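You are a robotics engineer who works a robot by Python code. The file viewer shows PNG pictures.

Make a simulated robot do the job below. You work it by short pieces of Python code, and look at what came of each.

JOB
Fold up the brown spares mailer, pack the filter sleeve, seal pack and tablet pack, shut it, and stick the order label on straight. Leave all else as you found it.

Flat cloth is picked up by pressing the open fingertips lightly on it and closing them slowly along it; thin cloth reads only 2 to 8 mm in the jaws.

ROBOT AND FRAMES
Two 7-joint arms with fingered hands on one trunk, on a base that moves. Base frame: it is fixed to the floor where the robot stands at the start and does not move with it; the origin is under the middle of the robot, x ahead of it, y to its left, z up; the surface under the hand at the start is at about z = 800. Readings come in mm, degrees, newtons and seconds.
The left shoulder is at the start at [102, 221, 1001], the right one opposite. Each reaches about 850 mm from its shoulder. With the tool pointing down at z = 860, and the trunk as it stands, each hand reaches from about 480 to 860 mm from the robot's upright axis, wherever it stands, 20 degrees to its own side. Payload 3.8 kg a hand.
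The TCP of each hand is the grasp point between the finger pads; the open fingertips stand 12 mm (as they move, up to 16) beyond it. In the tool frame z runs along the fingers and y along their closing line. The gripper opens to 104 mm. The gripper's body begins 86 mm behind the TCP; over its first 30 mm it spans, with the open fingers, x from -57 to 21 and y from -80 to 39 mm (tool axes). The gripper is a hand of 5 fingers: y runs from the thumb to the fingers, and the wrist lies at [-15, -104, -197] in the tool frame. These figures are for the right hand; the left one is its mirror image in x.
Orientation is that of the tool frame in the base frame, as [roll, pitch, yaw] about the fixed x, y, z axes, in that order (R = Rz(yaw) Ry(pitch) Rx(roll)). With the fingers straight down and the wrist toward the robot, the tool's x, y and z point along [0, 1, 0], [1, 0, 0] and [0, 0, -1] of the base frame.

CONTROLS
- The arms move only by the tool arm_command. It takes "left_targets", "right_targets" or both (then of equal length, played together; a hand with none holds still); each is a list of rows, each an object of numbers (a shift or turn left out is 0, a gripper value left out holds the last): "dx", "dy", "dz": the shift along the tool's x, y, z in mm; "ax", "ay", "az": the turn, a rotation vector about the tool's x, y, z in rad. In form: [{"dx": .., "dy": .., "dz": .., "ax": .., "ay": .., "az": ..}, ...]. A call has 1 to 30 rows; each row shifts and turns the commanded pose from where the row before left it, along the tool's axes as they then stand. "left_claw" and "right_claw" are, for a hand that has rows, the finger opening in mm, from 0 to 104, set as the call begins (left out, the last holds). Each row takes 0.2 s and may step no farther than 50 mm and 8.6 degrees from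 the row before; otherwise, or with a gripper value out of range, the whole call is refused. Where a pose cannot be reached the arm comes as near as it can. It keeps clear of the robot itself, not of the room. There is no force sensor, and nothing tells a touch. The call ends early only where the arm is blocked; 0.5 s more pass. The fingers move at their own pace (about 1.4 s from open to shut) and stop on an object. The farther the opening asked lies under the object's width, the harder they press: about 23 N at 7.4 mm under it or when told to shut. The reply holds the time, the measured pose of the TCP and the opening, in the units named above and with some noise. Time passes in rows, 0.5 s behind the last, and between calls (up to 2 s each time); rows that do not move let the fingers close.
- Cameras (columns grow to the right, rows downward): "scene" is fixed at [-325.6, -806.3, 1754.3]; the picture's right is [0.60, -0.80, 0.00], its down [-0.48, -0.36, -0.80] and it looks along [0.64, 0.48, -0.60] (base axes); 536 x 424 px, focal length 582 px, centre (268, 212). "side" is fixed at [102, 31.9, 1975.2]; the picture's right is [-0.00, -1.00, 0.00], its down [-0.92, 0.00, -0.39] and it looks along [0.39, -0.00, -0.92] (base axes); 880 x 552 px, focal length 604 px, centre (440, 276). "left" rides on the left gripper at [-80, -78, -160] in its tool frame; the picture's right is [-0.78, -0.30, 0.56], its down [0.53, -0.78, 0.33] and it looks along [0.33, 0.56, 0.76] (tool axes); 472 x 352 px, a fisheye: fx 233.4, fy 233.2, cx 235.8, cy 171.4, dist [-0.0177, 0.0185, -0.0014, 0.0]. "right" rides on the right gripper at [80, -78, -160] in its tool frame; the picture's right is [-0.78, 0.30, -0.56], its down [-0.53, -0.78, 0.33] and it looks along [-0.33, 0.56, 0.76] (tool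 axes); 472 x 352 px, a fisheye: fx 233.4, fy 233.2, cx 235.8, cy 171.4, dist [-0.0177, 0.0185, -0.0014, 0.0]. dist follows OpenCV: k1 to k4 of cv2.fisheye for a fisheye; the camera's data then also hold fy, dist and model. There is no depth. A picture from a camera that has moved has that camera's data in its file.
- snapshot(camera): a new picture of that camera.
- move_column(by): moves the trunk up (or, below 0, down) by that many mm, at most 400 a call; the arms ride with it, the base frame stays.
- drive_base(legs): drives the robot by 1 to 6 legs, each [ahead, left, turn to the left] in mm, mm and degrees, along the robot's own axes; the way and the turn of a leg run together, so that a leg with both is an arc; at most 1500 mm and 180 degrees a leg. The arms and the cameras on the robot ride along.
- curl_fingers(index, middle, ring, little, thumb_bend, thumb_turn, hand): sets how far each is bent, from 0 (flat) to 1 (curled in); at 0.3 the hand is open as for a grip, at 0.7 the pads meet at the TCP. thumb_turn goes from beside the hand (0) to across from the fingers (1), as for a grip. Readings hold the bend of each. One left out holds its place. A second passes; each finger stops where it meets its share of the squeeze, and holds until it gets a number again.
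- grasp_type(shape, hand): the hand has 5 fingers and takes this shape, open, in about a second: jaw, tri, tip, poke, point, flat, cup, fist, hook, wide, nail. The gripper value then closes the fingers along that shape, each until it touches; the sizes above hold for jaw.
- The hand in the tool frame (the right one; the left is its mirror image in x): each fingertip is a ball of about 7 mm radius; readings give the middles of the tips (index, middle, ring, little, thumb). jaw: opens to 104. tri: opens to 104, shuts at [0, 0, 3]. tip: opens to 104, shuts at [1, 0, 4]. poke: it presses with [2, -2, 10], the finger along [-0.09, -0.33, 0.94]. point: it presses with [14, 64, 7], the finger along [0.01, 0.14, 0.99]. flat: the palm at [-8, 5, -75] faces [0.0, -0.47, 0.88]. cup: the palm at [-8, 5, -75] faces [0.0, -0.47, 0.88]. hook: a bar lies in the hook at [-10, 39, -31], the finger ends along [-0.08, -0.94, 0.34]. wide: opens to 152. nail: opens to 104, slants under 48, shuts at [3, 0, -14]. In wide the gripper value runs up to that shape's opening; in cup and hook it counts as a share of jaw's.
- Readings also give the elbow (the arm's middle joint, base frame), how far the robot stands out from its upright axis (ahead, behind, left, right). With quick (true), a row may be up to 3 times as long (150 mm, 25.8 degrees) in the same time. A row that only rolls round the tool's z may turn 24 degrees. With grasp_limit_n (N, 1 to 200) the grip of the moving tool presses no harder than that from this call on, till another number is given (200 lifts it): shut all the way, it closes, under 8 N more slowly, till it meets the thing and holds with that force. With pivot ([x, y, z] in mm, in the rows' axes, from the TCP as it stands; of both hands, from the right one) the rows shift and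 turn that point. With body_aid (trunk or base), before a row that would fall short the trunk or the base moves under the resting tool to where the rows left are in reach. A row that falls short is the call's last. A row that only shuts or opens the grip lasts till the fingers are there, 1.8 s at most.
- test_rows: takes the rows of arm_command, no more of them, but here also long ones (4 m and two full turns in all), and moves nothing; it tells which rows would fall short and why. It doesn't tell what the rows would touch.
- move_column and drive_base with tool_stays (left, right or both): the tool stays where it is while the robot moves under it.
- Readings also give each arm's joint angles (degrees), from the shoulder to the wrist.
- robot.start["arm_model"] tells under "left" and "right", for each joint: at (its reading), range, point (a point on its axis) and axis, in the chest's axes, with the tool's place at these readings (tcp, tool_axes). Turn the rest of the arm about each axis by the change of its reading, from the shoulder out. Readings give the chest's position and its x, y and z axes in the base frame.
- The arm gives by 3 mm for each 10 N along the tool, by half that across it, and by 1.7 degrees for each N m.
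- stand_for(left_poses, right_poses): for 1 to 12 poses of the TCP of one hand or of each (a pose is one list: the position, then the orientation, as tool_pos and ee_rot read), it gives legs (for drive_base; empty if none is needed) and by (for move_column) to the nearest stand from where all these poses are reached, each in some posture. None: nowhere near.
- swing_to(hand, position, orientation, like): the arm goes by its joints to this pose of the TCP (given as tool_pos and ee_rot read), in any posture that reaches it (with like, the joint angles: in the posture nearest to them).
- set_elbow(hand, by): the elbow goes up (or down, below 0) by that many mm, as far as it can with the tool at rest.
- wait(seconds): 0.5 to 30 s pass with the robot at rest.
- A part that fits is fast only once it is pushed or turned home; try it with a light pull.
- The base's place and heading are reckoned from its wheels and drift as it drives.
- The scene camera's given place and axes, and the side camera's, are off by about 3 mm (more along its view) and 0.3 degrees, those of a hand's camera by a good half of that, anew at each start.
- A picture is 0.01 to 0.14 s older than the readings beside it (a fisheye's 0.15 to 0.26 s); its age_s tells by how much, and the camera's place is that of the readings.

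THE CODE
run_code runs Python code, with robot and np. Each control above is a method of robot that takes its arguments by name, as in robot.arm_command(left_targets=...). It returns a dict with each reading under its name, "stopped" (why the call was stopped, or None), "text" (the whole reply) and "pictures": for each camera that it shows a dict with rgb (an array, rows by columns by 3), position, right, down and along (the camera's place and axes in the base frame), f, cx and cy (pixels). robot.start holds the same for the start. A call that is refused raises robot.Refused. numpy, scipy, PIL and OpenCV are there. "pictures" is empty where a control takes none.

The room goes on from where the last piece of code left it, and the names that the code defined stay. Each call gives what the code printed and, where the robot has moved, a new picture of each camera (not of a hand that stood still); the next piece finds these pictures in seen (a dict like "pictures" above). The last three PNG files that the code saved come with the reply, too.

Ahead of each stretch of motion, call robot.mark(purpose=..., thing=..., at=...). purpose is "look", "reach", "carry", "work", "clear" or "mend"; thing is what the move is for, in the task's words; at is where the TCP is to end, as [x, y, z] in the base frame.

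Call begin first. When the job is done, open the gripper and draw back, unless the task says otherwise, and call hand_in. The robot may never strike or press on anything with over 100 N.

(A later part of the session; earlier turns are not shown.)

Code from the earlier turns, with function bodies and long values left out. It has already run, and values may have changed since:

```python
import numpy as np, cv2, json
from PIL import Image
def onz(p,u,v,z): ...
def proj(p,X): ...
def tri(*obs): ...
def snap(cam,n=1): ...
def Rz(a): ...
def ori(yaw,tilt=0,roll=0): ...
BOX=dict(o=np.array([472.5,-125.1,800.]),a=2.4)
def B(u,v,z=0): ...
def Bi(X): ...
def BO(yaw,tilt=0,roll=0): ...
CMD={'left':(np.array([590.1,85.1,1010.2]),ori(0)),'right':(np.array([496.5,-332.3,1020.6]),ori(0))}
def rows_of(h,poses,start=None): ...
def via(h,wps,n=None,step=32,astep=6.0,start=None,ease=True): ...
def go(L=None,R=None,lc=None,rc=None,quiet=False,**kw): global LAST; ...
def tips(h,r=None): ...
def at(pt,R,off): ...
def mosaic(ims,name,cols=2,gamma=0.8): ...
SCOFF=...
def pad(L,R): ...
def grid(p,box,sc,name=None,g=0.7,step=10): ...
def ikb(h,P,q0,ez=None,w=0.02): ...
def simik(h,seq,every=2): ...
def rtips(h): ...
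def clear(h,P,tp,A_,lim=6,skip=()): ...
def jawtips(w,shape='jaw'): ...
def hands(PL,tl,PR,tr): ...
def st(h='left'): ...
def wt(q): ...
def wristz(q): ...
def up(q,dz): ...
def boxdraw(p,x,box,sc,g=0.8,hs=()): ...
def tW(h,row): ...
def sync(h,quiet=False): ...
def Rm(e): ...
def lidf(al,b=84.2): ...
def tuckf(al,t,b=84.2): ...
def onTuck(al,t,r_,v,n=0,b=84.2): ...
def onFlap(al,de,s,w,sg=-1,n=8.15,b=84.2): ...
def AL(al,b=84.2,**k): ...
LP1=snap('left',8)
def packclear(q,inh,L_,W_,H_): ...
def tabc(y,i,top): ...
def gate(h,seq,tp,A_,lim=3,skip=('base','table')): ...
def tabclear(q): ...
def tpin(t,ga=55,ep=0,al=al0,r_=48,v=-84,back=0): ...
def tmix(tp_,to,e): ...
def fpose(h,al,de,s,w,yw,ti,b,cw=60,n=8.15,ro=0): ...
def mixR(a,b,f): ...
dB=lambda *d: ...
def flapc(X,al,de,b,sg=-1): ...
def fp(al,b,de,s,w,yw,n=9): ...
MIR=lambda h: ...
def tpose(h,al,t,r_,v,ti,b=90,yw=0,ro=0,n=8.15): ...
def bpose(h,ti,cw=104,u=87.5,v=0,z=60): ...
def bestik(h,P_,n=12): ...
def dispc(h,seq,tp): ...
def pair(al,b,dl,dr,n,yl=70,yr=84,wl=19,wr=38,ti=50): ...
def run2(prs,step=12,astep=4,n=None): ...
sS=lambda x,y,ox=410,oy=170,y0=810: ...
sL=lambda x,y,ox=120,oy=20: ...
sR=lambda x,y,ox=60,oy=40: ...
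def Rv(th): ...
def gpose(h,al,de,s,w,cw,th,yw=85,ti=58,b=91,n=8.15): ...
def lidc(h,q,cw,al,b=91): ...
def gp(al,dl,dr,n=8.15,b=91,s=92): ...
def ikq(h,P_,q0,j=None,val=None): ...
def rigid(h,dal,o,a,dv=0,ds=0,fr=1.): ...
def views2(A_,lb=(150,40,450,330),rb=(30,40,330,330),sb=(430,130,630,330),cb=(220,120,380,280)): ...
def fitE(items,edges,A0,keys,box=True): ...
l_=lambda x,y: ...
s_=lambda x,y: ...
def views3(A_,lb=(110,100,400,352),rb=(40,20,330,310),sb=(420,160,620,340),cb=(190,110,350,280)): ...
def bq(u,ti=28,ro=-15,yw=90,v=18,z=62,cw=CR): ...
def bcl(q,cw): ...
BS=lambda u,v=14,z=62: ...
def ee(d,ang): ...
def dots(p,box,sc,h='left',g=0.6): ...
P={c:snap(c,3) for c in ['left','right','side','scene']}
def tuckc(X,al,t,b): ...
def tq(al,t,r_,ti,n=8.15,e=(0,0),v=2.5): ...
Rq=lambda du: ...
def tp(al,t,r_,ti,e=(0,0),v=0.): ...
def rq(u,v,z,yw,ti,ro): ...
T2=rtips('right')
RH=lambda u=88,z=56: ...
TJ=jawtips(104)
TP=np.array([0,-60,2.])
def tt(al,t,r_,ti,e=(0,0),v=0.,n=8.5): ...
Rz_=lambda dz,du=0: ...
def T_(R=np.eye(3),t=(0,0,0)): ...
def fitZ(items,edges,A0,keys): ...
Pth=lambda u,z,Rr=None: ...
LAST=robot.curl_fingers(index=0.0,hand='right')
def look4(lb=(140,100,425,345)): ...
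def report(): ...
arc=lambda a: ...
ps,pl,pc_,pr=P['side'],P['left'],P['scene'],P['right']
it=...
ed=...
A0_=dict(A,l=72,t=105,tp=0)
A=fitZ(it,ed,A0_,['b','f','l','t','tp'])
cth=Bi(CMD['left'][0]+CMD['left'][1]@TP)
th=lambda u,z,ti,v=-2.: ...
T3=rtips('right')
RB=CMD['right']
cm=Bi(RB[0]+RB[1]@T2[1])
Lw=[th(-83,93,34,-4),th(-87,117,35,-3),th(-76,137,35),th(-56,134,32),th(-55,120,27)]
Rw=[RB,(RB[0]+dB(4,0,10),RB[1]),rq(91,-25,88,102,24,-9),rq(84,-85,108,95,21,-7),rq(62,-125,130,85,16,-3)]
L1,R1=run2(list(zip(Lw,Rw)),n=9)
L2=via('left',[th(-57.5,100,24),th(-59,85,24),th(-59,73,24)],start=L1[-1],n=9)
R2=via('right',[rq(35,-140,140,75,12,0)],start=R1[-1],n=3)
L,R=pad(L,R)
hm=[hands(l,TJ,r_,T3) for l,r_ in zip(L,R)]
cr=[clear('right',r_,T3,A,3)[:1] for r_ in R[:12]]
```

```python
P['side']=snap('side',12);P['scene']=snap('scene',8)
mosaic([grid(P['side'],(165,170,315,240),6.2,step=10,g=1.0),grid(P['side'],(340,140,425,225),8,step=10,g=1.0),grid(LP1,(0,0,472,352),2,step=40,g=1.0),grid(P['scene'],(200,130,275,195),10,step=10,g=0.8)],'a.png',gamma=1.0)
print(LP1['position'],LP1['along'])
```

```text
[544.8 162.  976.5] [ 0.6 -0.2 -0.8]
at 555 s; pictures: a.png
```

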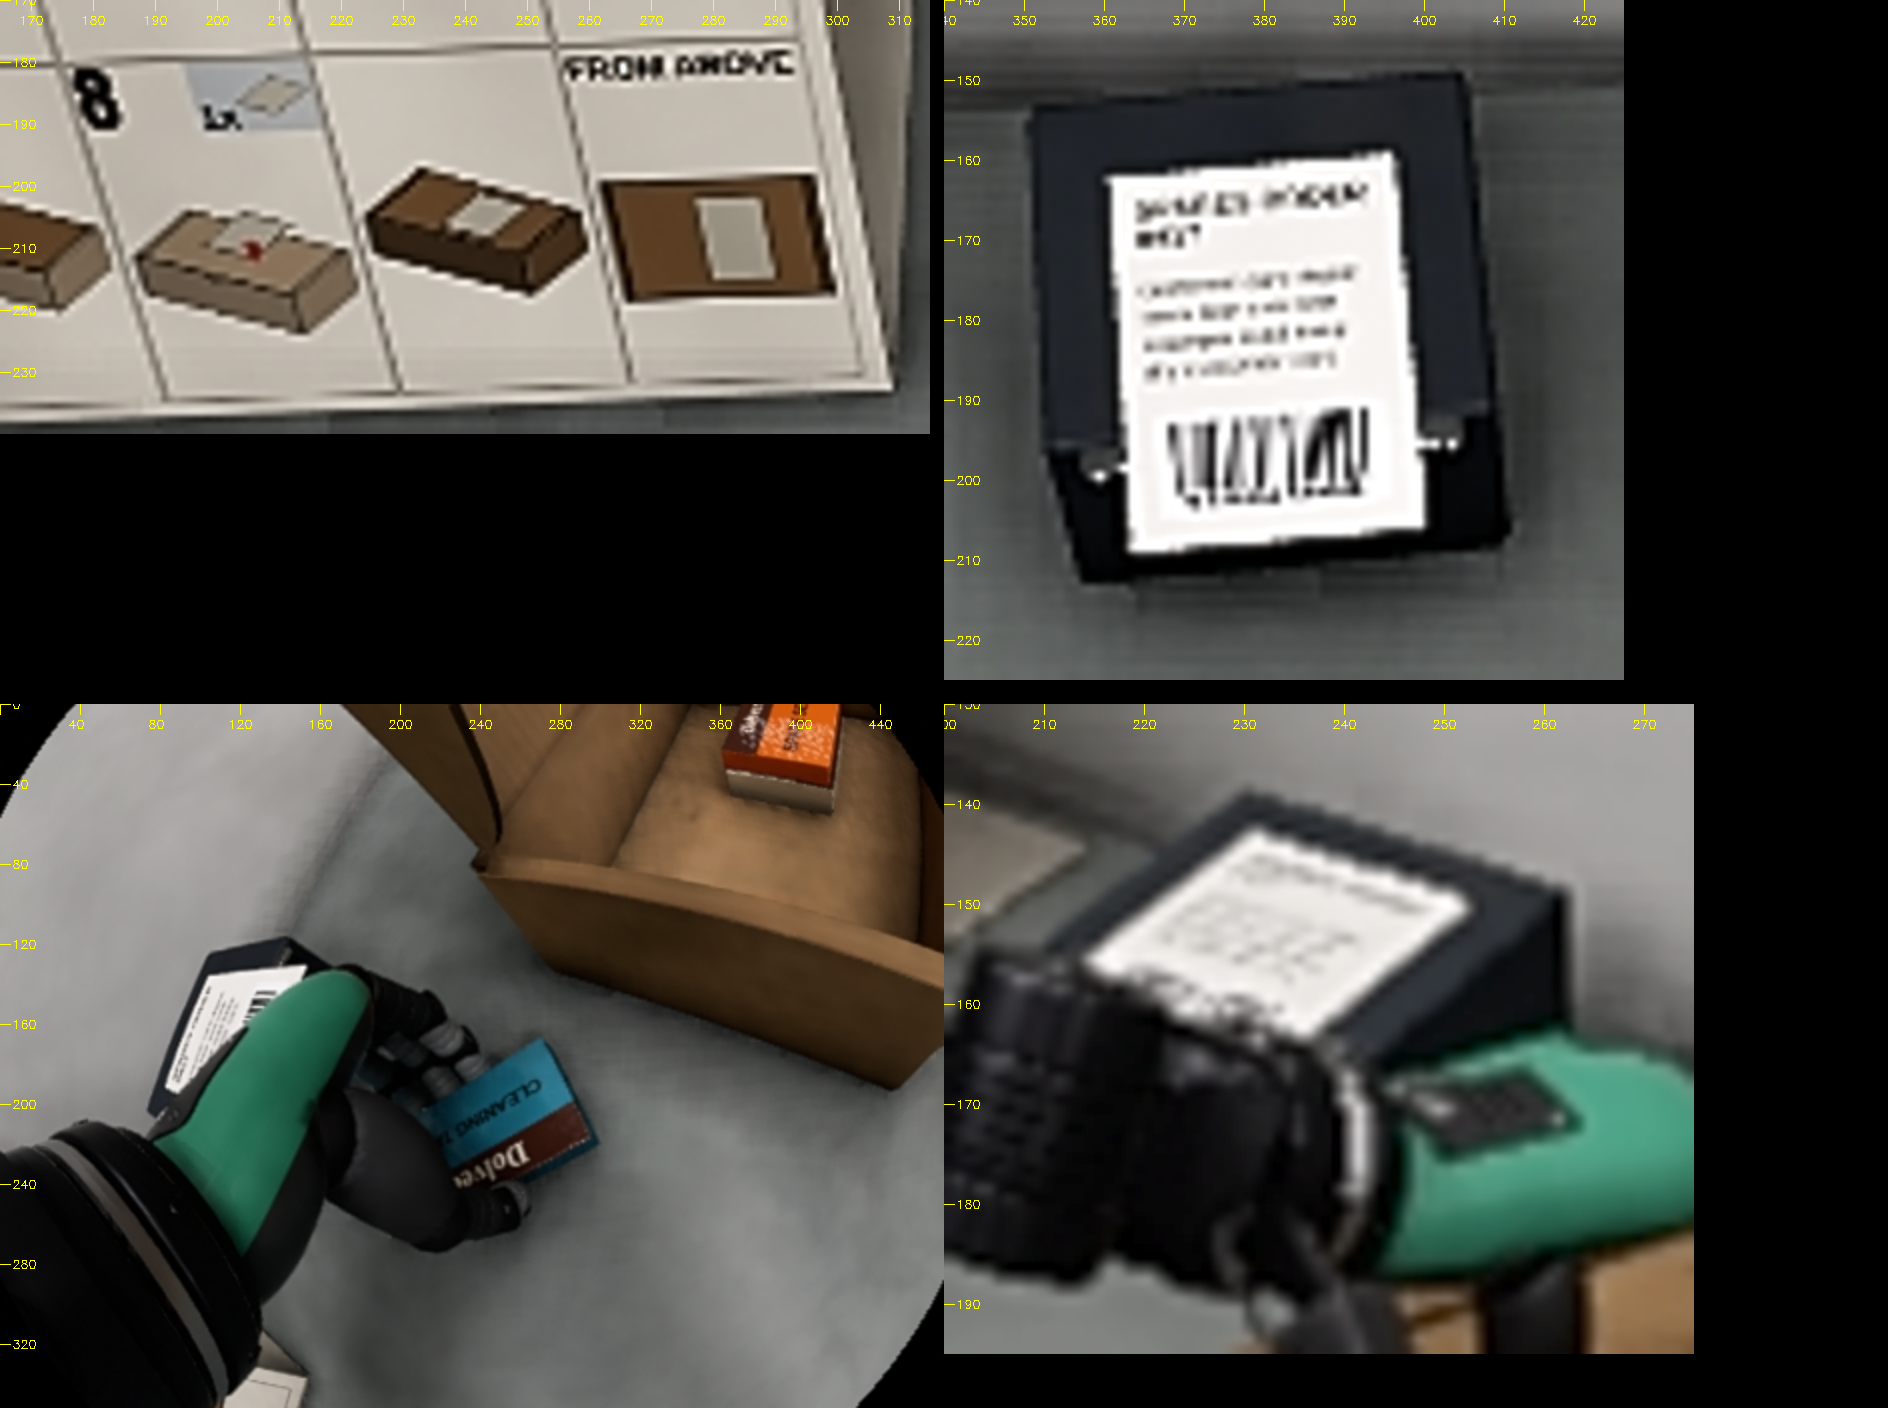

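```python
im=P['side']['rgb'].astype(float);g_=im.mean(2)
from scipy.ndimage import map_coordinates
def edgefit(g,p,q,w=2.5,n=12,lo=0.15,hi=0.85):
    p,q=np.array(p,float),np.array(q,float);d=(q-p)/np.linalg.norm(q-p);nn=np.array([-d[1],d[0]]);s=np.linspace(-w,w,41);pts=[]
    for f in np.linspace(lo,hi,n):
        c=p+f*(q-p);X=c+s[:,None]*nn;v=map_coordinates(g,[X[:,1],X[:,0]],order=1);dv=np.diff(v);sg=np.sign(dv.sum());wt=np.clip(dv*sg,0,None)**2
        pts.append(c+nn*((s[1:]+s[:-1])/2*wt).sum()/wt.sum())
    pts=np.array(pts);m=pts.mean(0);dd=np.linalg.svd(pts-m)[2][0];return m,dd
def quad(g,C,**k):
    E=[edgefit(g,C[i],C[(i+1)%4],**k) for i in range(4)];out=[]
    for i in range(4):
        (m1,d1),(m2,d2)=E[i-1],E[i];t=np.linalg.solve(np.c_[d1,-d2],m2-m1);out.append(m1+t[0]*d1)
    return np.array(out)
QB=quad(g_,np.array([(261.5,199),(296.5,198),(300,217.7),(265.7,219)])-0.5,w=1.8);QL=quad(g_,np.array([(277,202),(287.8,201.7),(290.3,215),(279.7,215.3)])-0.5,w=1.5)
Hm=cv2.getPerspectiveTransform(QB.astype(np.float32),np.float32([(-124.2,80.2),(124.2,80.2),(124.2,-80.2),(-124.2,-80.2)]))
XL=cv2.perspectiveTransform(QL[None].astype(np.float32),Hm)[0];print(QB,QL,XL.round(1),XL.mean(0))
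QS=quad(g_,np.array([(360,162),(396,158.7),(400.5,206),(363,209)])-0.5,w=2);print(QS)
for z in (860,865,870):
    X=np.array([onz(P['side'],u,v,z) for u,v in QS]);print(z,X.round(1).tolist(),[round(float(np.linalg.norm(X[i]-X[i-1])),1) for i in range(4)])
print(SCOFF)
print(tri((P['side'],*QS[0]),(P['scene'],231+SCOFF[0]-.5,142.5+SCOFF[1]-.5)),tri((P['side'],*QS[1]),(P['scene'],253+SCOFF[0]-.5,150.3+SCOFF[1]-.5)))
print(tri((P['side'],*QS[0]),(LP1,83,191)),tri((P['side'],*QS[1]),(LP1,104.5,136)),tri((P['side'],*QS[2]),(LP1,153,130.5)))
Wp=cv2.warpPerspective(P['side']['rgb'],np.array([[3,0,450],[0,-3,330],[0,0,1.]])@Hm,(900,660),flags=cv2.INTER_CUBIC);Image.fromarray(Wp).save('a.png')
```

```text
[[261.  199. ]
 [295.8 197.4]
 [299.5 217.3]
 [265.3 218. ]] [[276.9 201.5]
 [287.  201.5]
 [289.6 214.5]
 [279.5 214.6]] [[-12.9  54.3]
 [ 58.2  50.9]
 [ 58.4 -55.5]
 [-13.5 -54.2]] [22.5 -1.1]
[[360.1 161.8]
 [395.7 158.7]
 [399.9 205.5]
 [362.9 208.7]]
860 [[841.8, 204.6, 860.0], [849.7, 127.3, 860.0], [733.2, 115.5, 860.0], [725.5, 193.1, 860.0]] [116.8, 77.7, 117.1, 78.0]
865 [[838.4, 203.8, 865.0], [846.3, 126.9, 865.0], [730.4, 115.1, 865.0], [722.7, 192.4, 865.0]] [116.3, 77.4, 116.5, 77.6]
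870 [[835.1, 203.0, 870.0], [843.0, 126.4, 870.0], [727.5, 114.8, 870.0], [719.9, 191.6, 870.0]] [115.8, 77.0, 116.0, 77.3]
[ 1.7 -2.9]
(array([831. , 201.5, 877.6]), [0.9, 0.9]) (array([842.1, 125.9, 872.3]), [0.7, 0.7])
(array([833.6, 201.4, 872.4]), [1.3, 1.3]) (array([840.9, 125.7, 872.9]), [0.5, 0.5]) (array([725. , 114.2, 874.2]), [0.3, 0.3])
at 555 s; pictures: a.png
```

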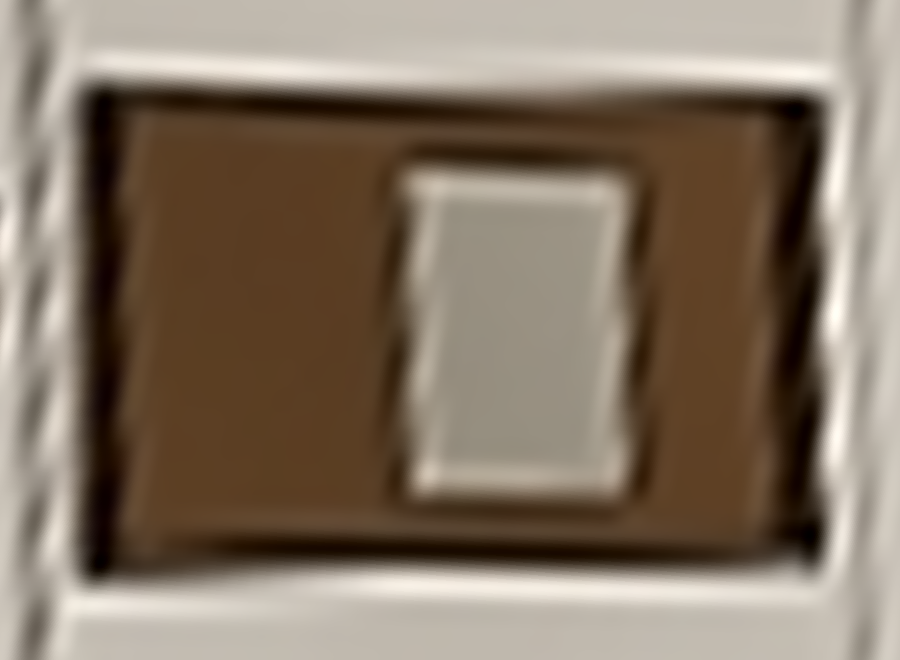

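```python
zl=873.
XLb=np.array([onz(P['side'],u,v,zl) for u,v in QS]);print(XLb.round(1))
ya=np.degrees(np.arctan2(*((XLb[0]+XLb[1]-XLb[2]-XLb[3])[[1,0]])));E0=(XLb[2]+XLb[3])/2;print(ya,E0)
LF=lambda a,b=0,c=0:E0+Rz(ya)@np.array([a,b,c],float)
for nm,(u,v) in dict(nl=(352.3,195.7),nr=(408,191),barL=(359,199.3),barR=(403,195.3),fl=(350.3,152.7),fr=(404.7,148.5)).items(): print(nm,(Rz(-ya)@(onz(P['side'],u,v,871)-E0)).round(1))
for nm,(u,v) in dict(bl=(356.7,212.3),br=(410.5,207.5)).items(): print(nm,(Rz(-ya)@(onz(P['side'],u,v,797.7)-E0)).round(1))
q=np.array(LAST['left_joint angles'])
Pg=lambda a,c,ti,b=0:(LF(a,b,c),ori(ya,ti))
p1=(CMD['left'][0]+[0,0,45],CMD['left'][1])
W=[p1,(np.array([648,10,965.]),ori(-8,42)),Pg(-45,32,56),Pg(-28,12,60)]
L=via('left',W,step=40)
for p in L+[Pg(9,1,60)]:
    q,e,el=ikb('left',p,q);print(p[0].round(0),q.round(0),round(e,1),el.round(0),(p[0]+p[1]@[15,-104,-197.]).round(0),clear('left',p,jawtips(104),AL(0,92,t=90),15)[:2],dispc('left',[p],jawtips(50)))
r=robot.test_rows(left_targets=rows_of('left',L+[Pg(9,1,60)]));print(r['text'])
```

```text
[[833.1 202.6 873. ]
 [841.  126.2 873. ]
 [725.8 114.5 873. ]
 [718.2 191.2 873. ]]
5.715077163983935 [722.  152.9 873. ]
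nl [34.5 59.2 -2. ]
nr [ 34.1 -58.2  -2. ]
barL [24.5 45.6 -2. ]
barR [ 24.7 -46.9  -2. ]
fl [142.3  58.6  -2. ]
fr [141.2 -59.7  -2. ]
bl [ 35.3  59.2 -75.3]
br [ 35.4 -60.3 -75.3]
[ 640. -116.  930.] [ 127.   17. -100.   95.   49.  -55.   75.] 0.0 [ 376.  277. 1089.] [ 484.  -33. 1068.] [] 203
[ 640. -116.  947.] [129.  17. -99.  94.  51. -56.  74.] 0.0 [ 374.  277. 1096.] [ 482.  -34. 1083.] [] 211
[ 640. -103.  954.] [129.  18. -99.  98.  45. -59.  80.] 0.0 [ 371.  286. 1097.] [ 470.  -28. 1079.] [] 204
[642. -70. 960.] [ 129.   23. -100.  104.   37.  -63.   86.] 0.0 [ 365.  310. 1095.] [ 459.   -4. 1069.] [] 183
[645. -23. 964.] [ 129.   31. -102.  111.   29.  -66.   91.] 0.0 [ 353.  345. 1088.] [ 449.   31. 1055.] [] 155
[649.  22. 964.] [ 128.   37. -104.  117.   20.  -69.   95.] 0.0 [ 341.  372. 1079.] [ 442.   62. 1037.] [] 133
[655.  72. 954.] [ 126.   43. -107.  120.   11.  -71.   98.] 0.0 [ 325.  401. 1064.] [ 440.   97. 1011.] [] 109
[662. 115. 936.] [ 124.   48. -110.  122.    2.  -72.  102.] 0.0 [ 311.  421. 1048.] [443. 127. 980.] [] 89
[670. 141. 918.] [ 121.   50. -112.  121.   -5.  -74.  106.] 0.0 [ 308.  427. 1036.] [449. 142. 950.] [] 73
[679. 149. 903.] [ 118.   48. -114.  118.  -11.  -76.  109.] 0.0 [ 314.  421. 1025.] [457. 142. 925.] [] 60
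[694. 150. 885.] [ 115.   46. -115.  113.  -18.  -76.  114.] 0.0 [ 324.  412. 1013.] [471. 143. 893.] [] 39
[731. 154. 874.] [ 113.   42. -115.  104.  -18.  -72.  116.] 0.0 [ 335.  397. 1008.] [508. 147. 882.] [(14.3, 'table', 'thT')] 6
every row is in reach
left fingertips at the last pose, as now bent (base frame): [[763.0, 151.0, 924.0], [763.0, 168.0, 924.0], [758.0, 184.0, 926.0], [739.0, 198.0, 933.0], [703.0, 151.0, 822.0]]
at 555 s; pictures: scene, side
```

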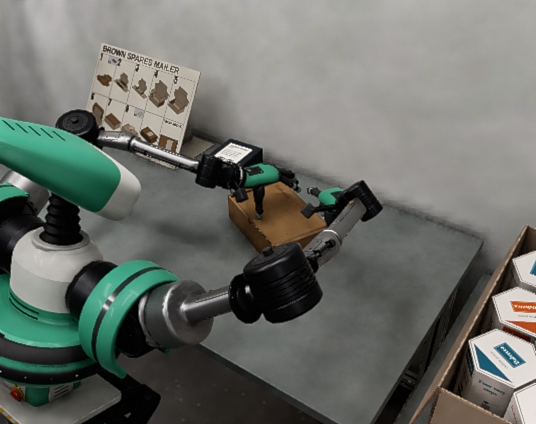

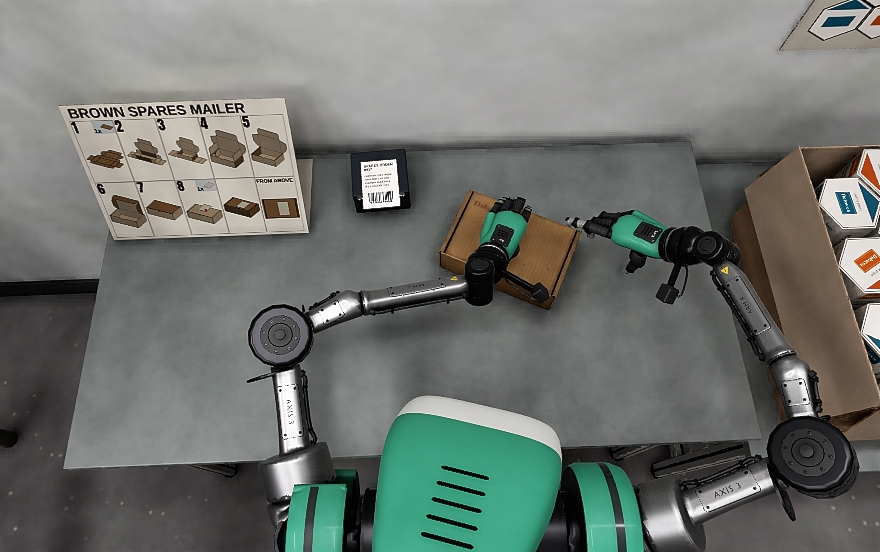

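```python
c0=CMD['left']
robot.mark(purpose='work',thing='lid of the mailer (press it home)',at=[float(x) for x in c0[0]+[0,0,-4]])
go(L=[(c0[0]+[0,0,-2],c0[1]),(c0[0]+[0,0,-4],c0[1])]);st('left')
pu=(c0[0]+[0,0,22],c0[1])
W=[(c0[0]+[0,12,50],ori(-20,28)),(np.array([648,10,965.]),ori(-8,42)),Pg(-45,32,56),Pg(-22,10,60)]
robot.mark(purpose='reach',thing='order label',at=[float(x) for x in W[-1][0]])
go(L=[(c0[0]+[0,0,6],c0[1]),pu],quiet=True)
L=via('left',W,step=40)
go(L=L,lc=44);st('left')
for c in ['left','right','side','scene']: P[c]=snap(c,3)
mosaic([grid(P['side'],(330,135,600,320),3.5,step=20),grid(P['left'],(100,60,400,300),3.1,step=20),grid(P['scene'],(170,125,345,265),5.3,step=10),grid(P['right'],(60,0,300,240),3.1,step=20)],'a.png',gamma=0.9)
```

```text
t 555.9 stopped: None
  left box [ -6.4  -2.7 102.2] err [-1.5 -0.1  7. ] rot err [ 0.2  0.7 -0.1] w 95.3 q [ 125   17 -101   95   47  -54   77] elb [ 378  278 1078]
left idx [ 48.7  -8.  123. ] mid [ 49.5   8.  122.3] ring [ 48.7  24.8 125.6] th [-59.4  -2.3  77.7] bend [0.3, 0.3, 0.3, 0.31, 0.35, 0.98]
t 560.1 stopped: None
  left box [-52.3 267.7  82.1] err [1.9 0.  1.1] rot err [ 0.1 -0.2  0.1] w 43.1 q [ 116   45 -117  111  -17  -76  115] elb [ 328  411 1013]
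left idx [-33.5 271.  105.2] mid [-42.  286.5 105. ] ring [-51.5 298.3 107.3] th [-63.3 261.8  54.6] bend [0.53, 0.53, 0.53, 0.53, 0.53, 1.0]
at 560 s; pictures: scene, left, side, a.png
```

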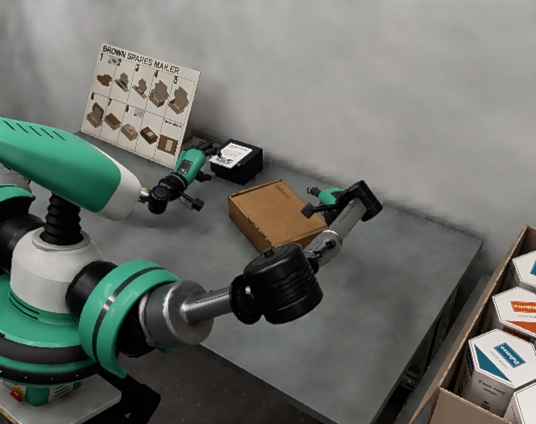

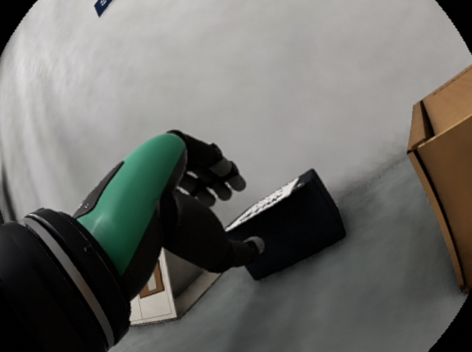

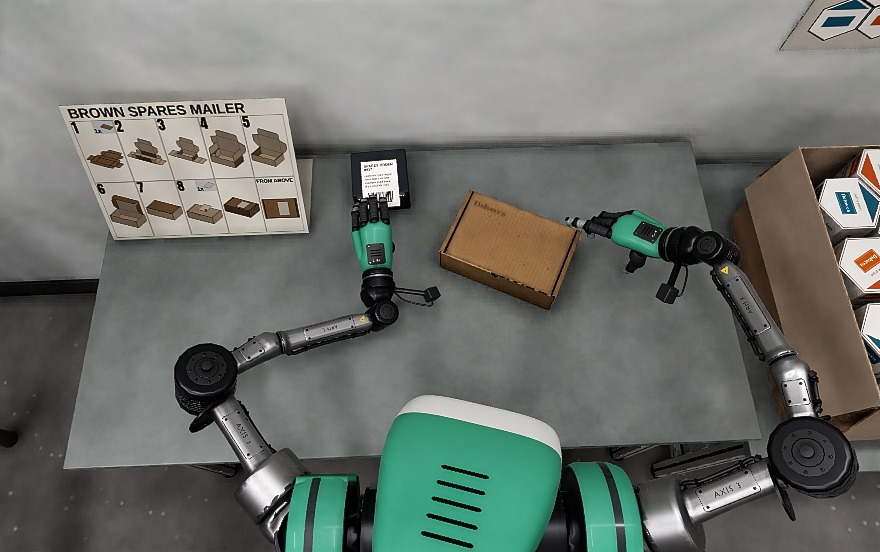

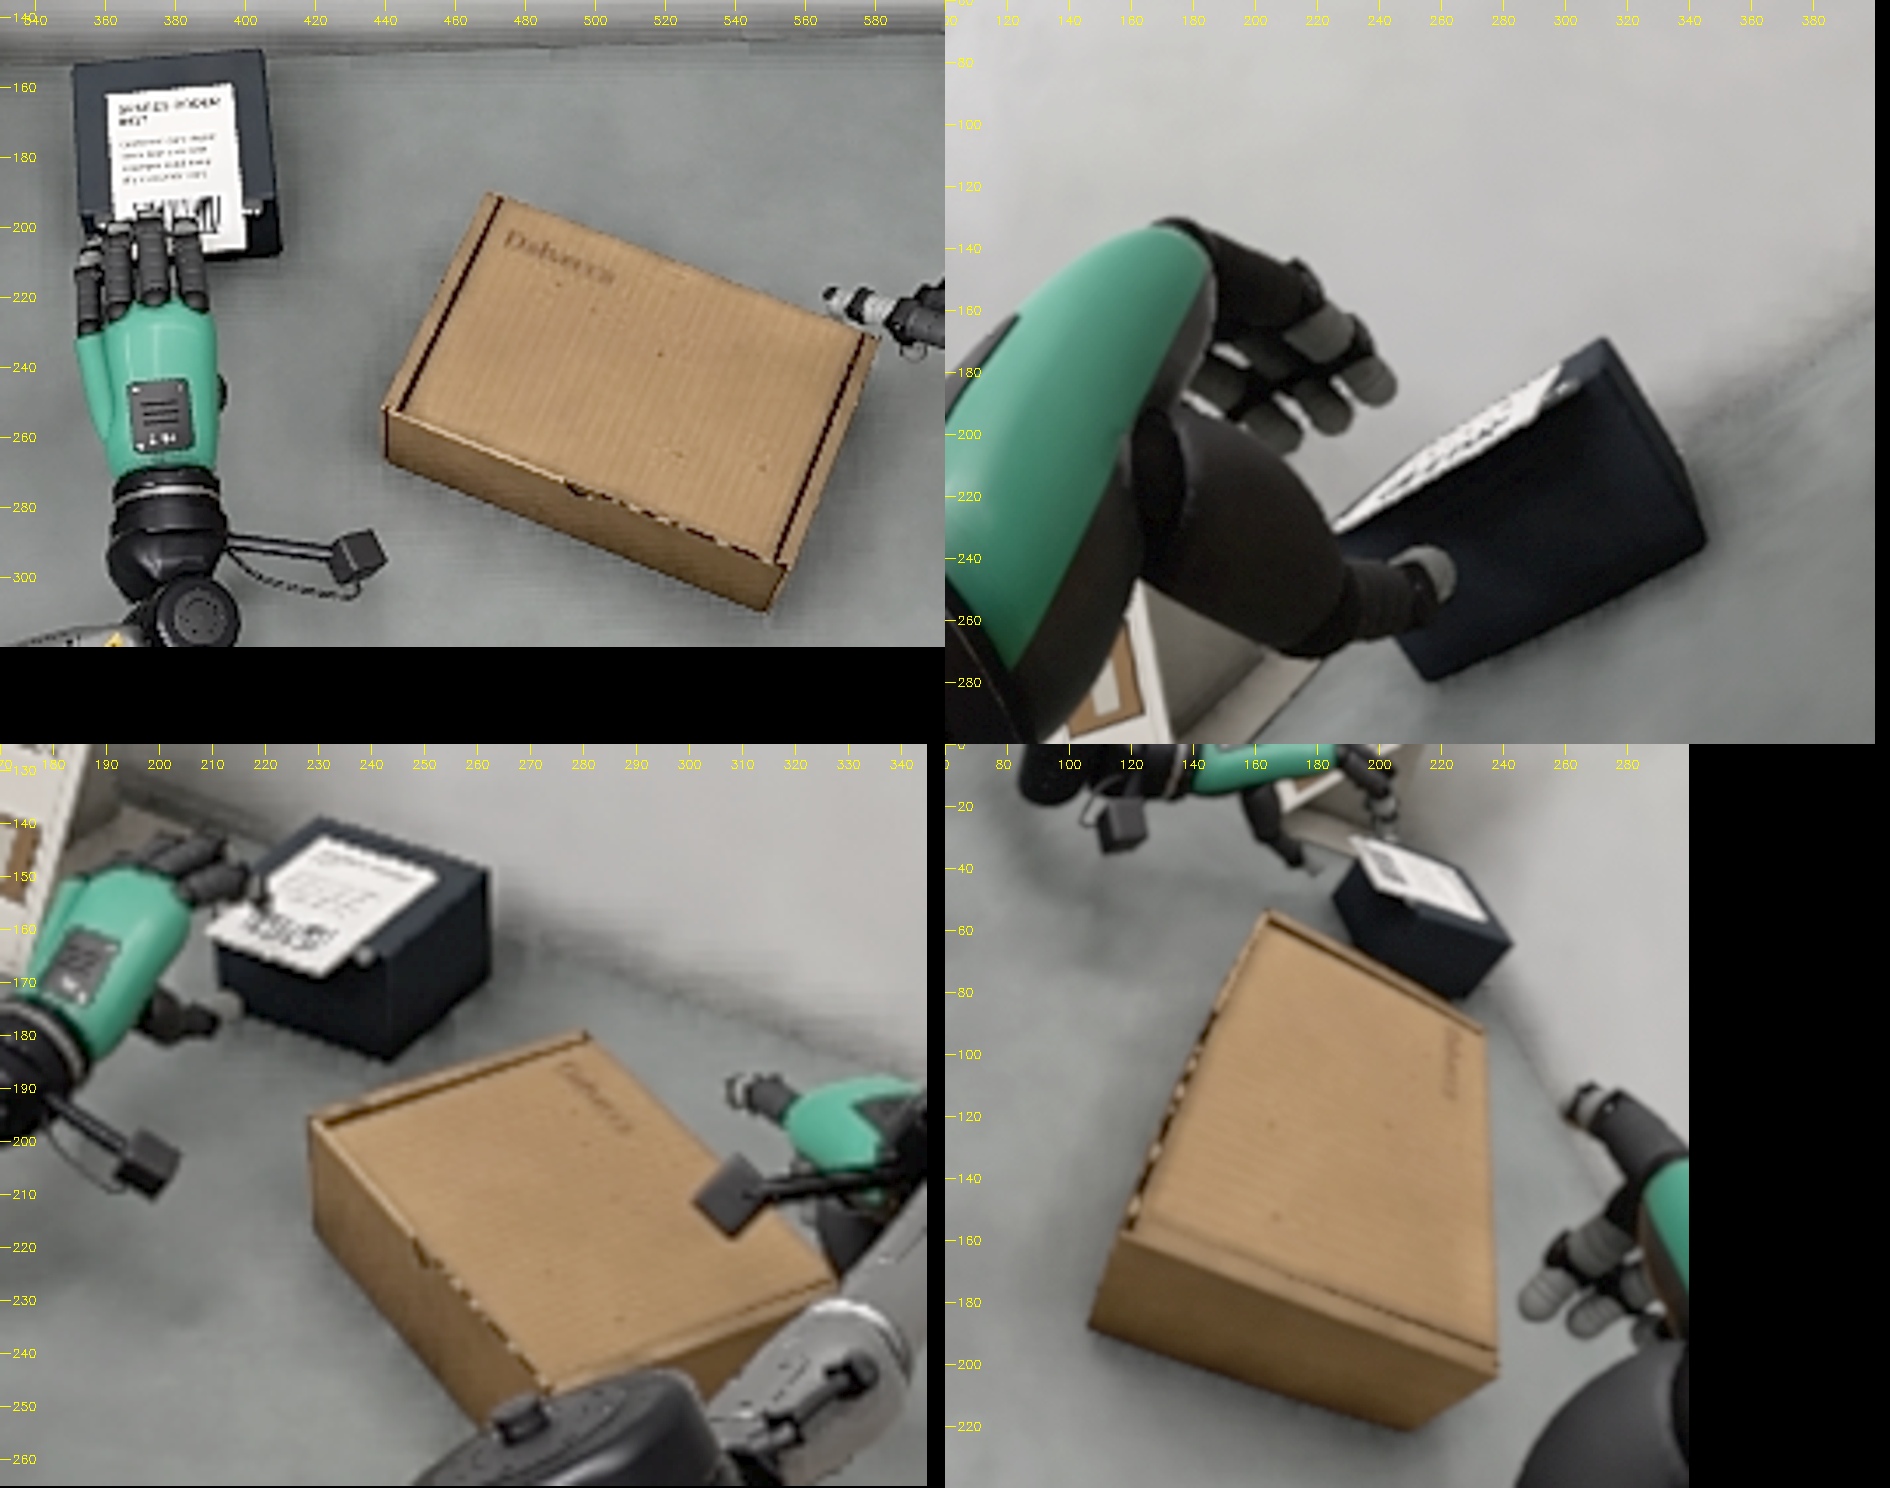

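```python
P['left']=snap('left',6);pl=P['left']
box=(200,150,330,260);sc=10
im=np.array(grid(pl,box,sc,g=0.7,step=10))
def mk(im,p,X,box,sc,col=(255,0,0)):
    off=SCOFF if 580<p['f']<590 else 0
    for U in np.atleast_2d(proj(p,X)):
        U=(U-off-box[:2]+0.5)*sc;cv2.circle(im,(int(U[0]),int(U[1])),4,col,-1)
mk(im,pl,XLb,box,sc);mk(im,pl,np.array([B(*t) for t in tips('left')]),box,sc,(0,255,0));mk(im,pl,np.array([LF(24.5,45.6,-2),LF(24.5,-46.9,-2),LF(34,-58.5,-2),LF(141,-59.5,-2)]),box,sc,(0,200,255))
Image.fromarray(im).save('a.png')
print(proj(pl,XLb).round(1),pl['position'])
grid(pl,(125,240,205,330),10,'b.png',g=1.0)
```

```text
[[254.7 207.3]
 [300.  179.1]
 [291.  196.3]
 [223.9 235.2]] [531.2  54.3 896.1]
at 560 s; pictures: a.png, b.png
```

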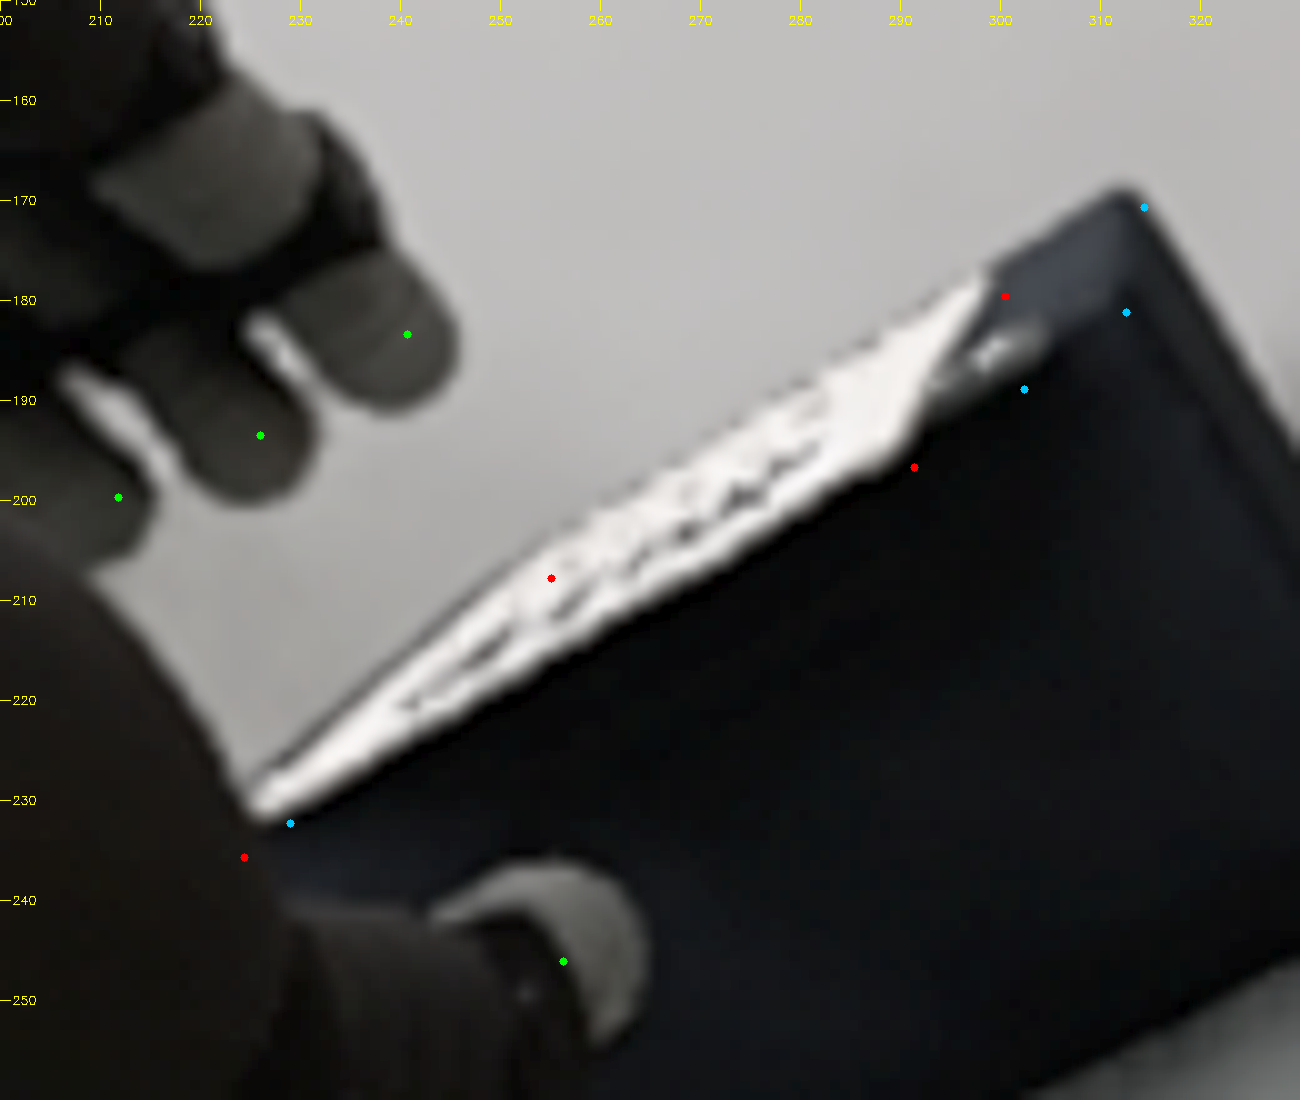

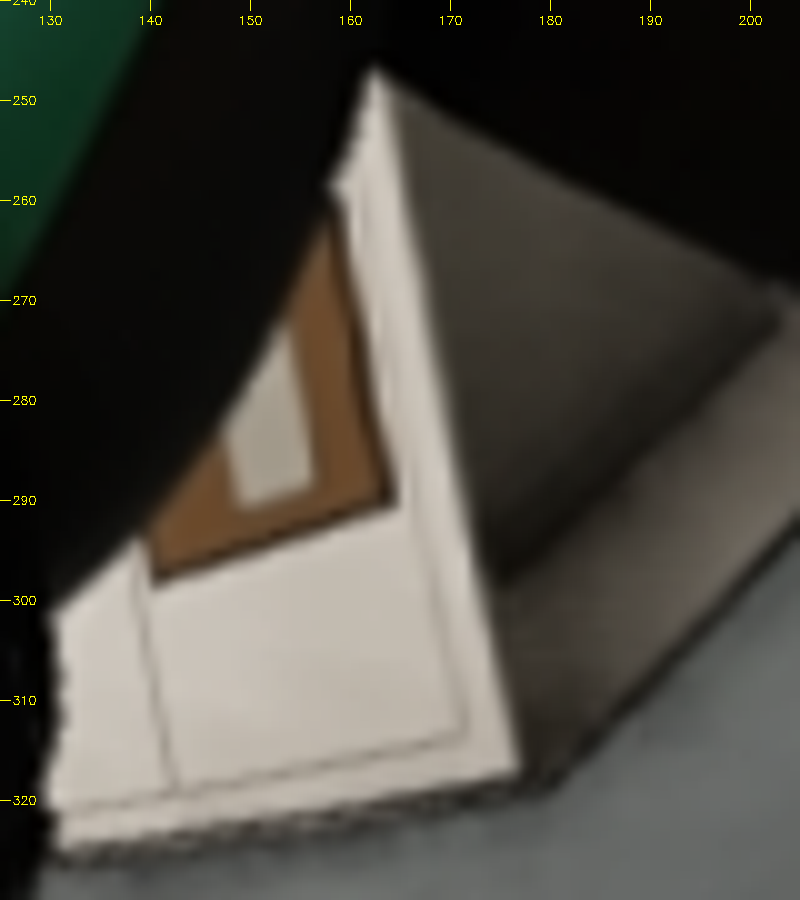

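```python
MP=np.array([0,-0.5,3.5]);Rg=ori(ya,60)
G=at(LF(13,0,1.3),Rg,MP)
L=via('left',[G],n=4)
robot.mark(purpose='reach',thing='order label',at=[float(x) for x in G[0]])
go(L=L,lc=26,quiet=True)
go(L=[G],lc=0,grasp_limit_n=12);print(rtips('left'),LAST['left_bend'])
for c in ['left','right','side','scene']: P[c]=snap(c,2)
mosaic([grid(P['side'],(330,135,450,260),6.5,step=20),grid(P['left'],(180,130,380,290),4.7,step=20),grid(P['scene'],(170,125,280,215),8.5,step=10),grid(P['right'],(140,0,260,100),7.5,step=20)],'a.png',gamma=0.8)
```

```text
t 563.2 stopped: None
  left box [-24.9 281.9  77.5] err [ 0.6 -0.9  3. ] rot err [ 0.4 -0.7 -0. ] w 0.0 q [ 114   42 -115  104  -18  -72  116] elb [ 338  400 1009]
[[  5.8   5.8   5. ]
 [-11.5   5.2   3.8]
 [-28.3   3.    0.3]
 [-41.6   1.5 -12.1]
 [ -0.3  -7.    2. ]] [0.68, 0.7, 0.71, 0.72, 0.69, 1.0]
at 563 s; pictures: scene, left, side, a.png
```

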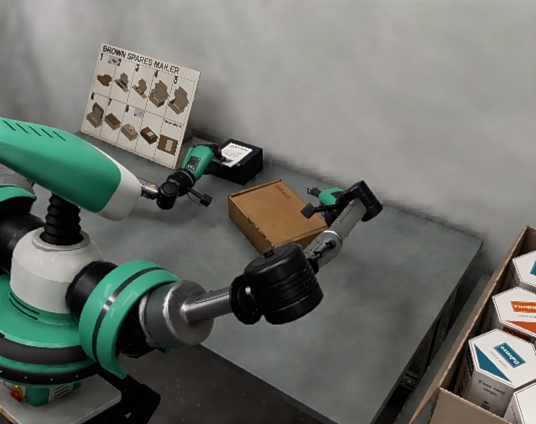

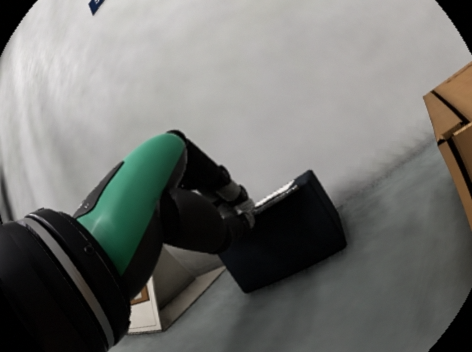

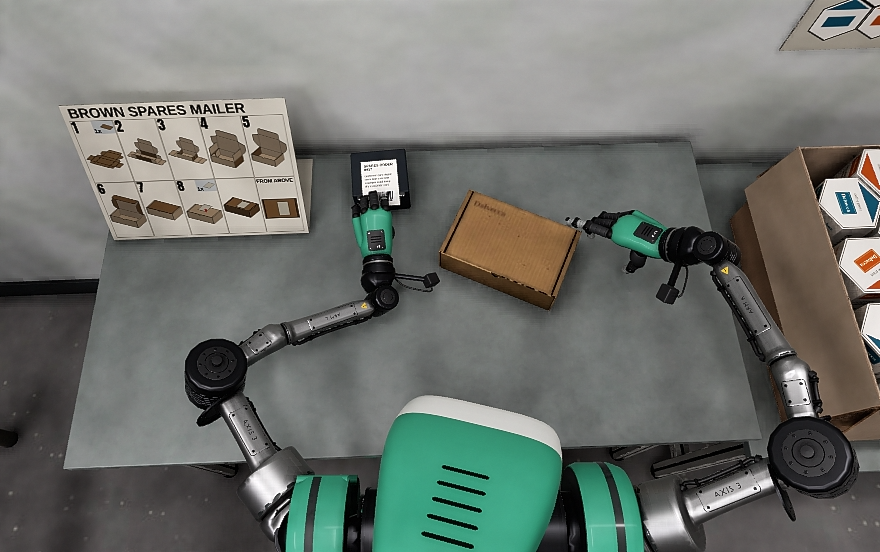

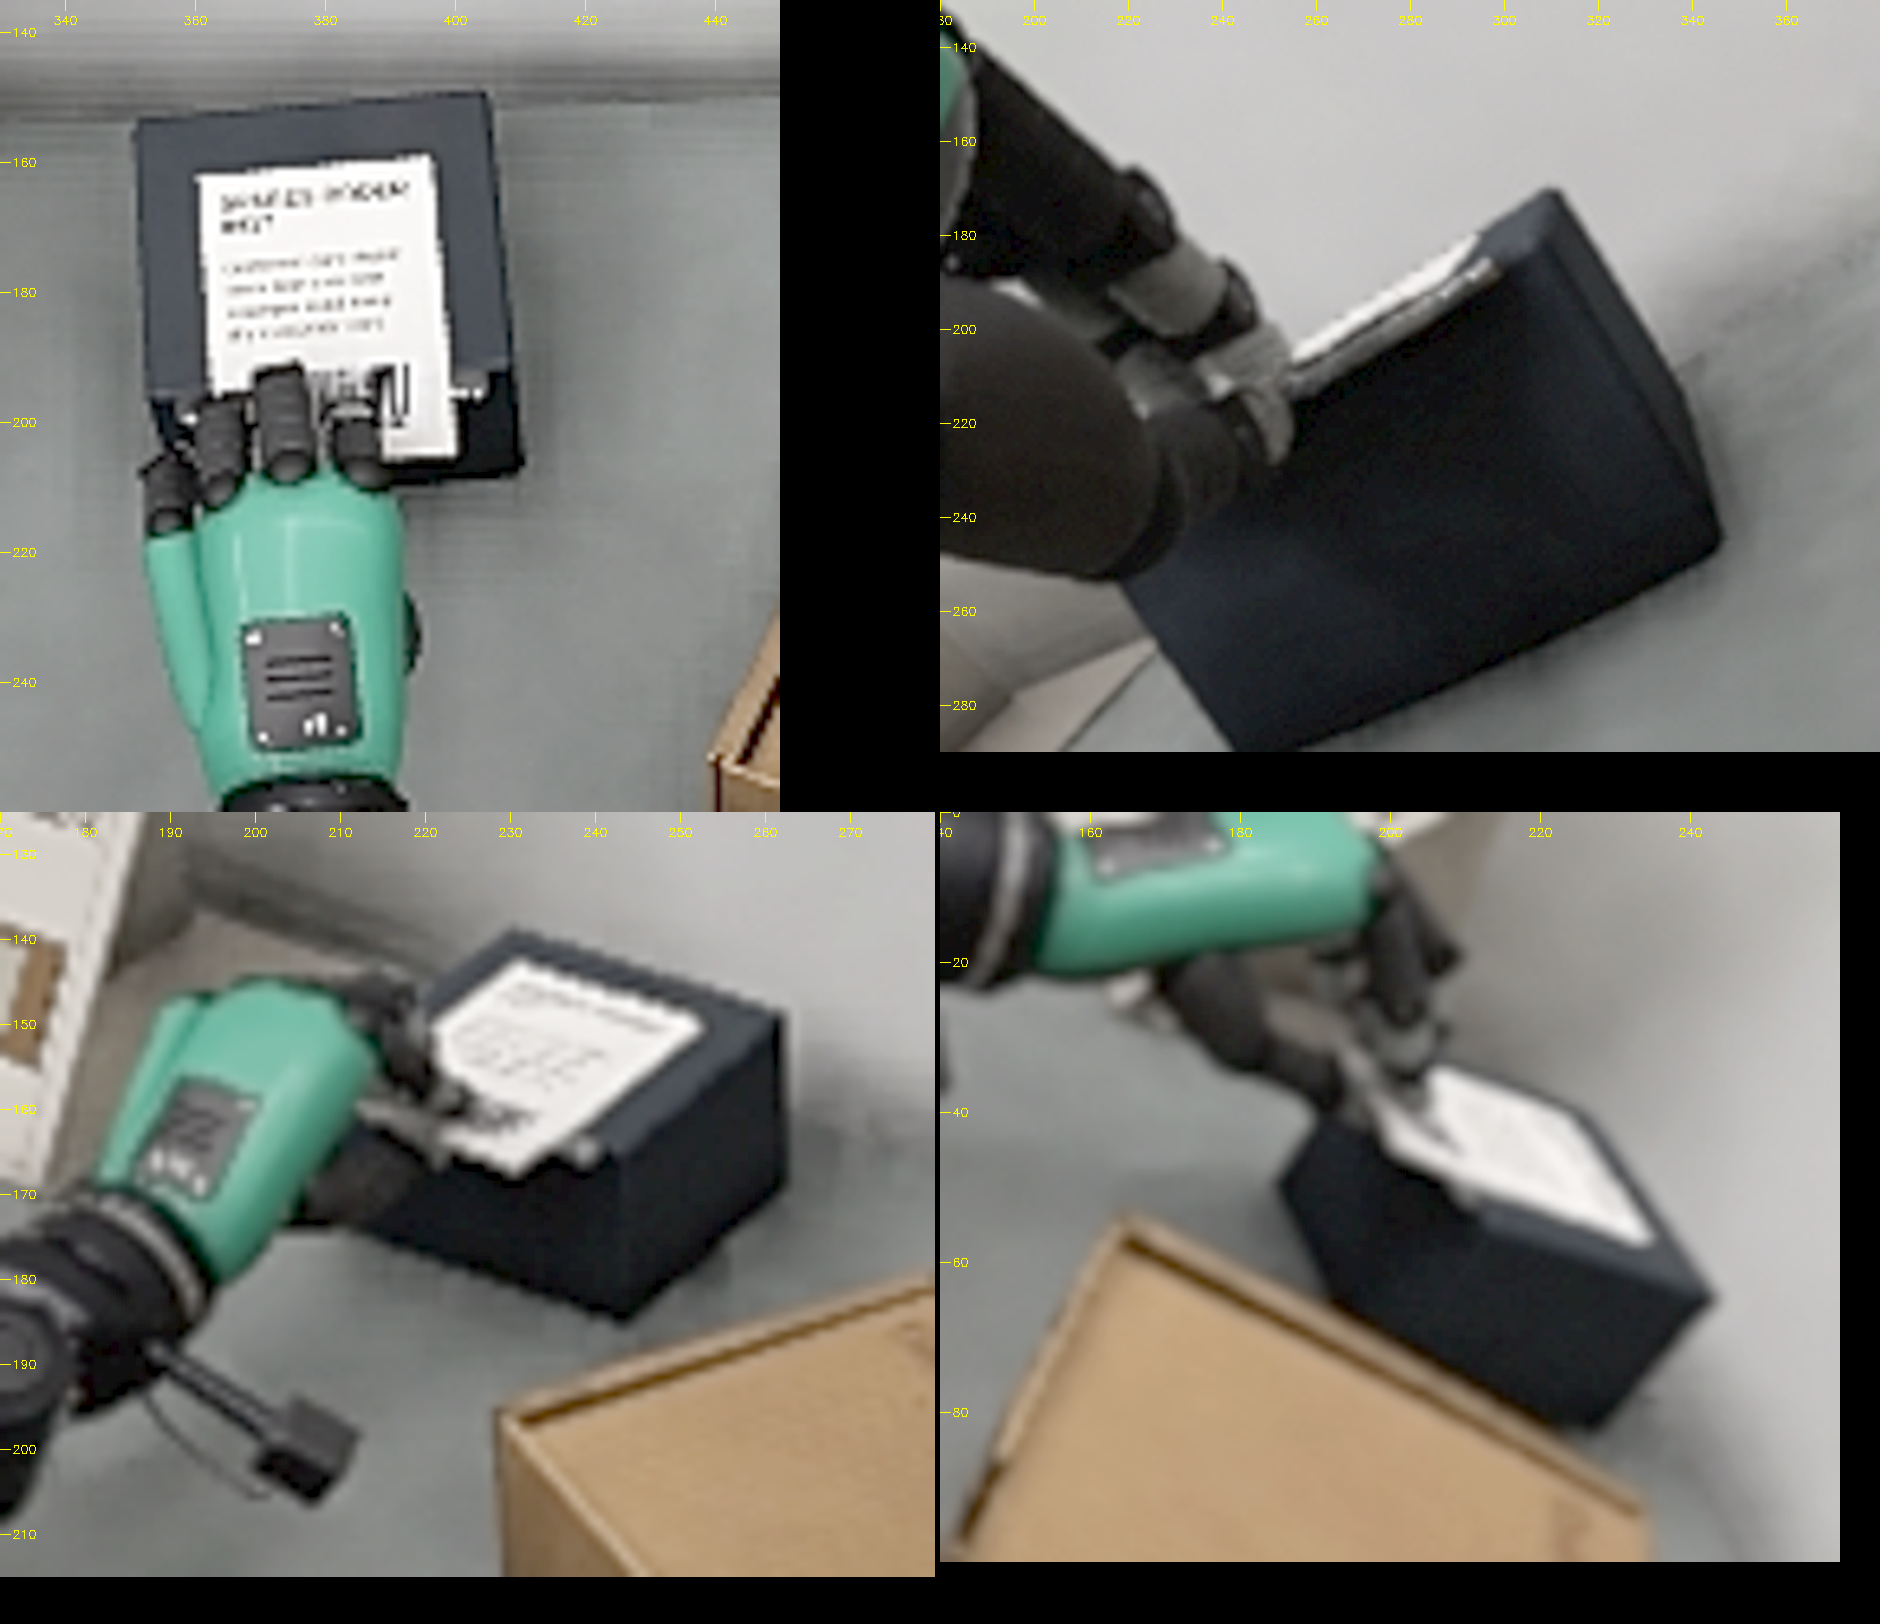

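```python
GL=lambda a,c,ti=60:at(LF(a,0,c),ori(ya,ti),MP)
L=via('left',[GL(10,8),GL(2,18),GL(-8,28)],n=6,ease=False)
robot.mark(purpose='carry',thing='order label',at=[float(x) for x in L[-1][0]])
go(L=L);print(rtips('left'),LAST['left_bend'])
for c in ['left','right','side','scene']: P[c]=snap(c,2)
mosaic([grid(P['side'],(330,135,450,260),6.5,step=20),grid(P['left'],(180,130,380,290),4.7,step=20),grid(P['scene'],(170,115,280,205),8.5,step=10),grid(P['right'],(140,0,260,100),7.5,step=20)],'a.png',gamma=0.8)
```

```text
t 564.7 stopped: None
  left box [-43.1 271.8 101. ] err [ 0.8 -0.9 -0.2] rot err [0.1 0.  0.1] w 0.0 q [ 116   45 -114  110  -15  -74  113] elb [ 324  407 1020]
[[  5.3   4.    4.5]
 [-12.    3.4   4.3]
 [-26.7  -0.1  -0.7]
 [-41.6   1.5 -12.1]
 [ -0.2  -5.2   1.8]] [0.69, 0.71, 0.72, 0.72, 0.7, 1.0]
at 565 s; pictures: scene, left, side, a.png
```

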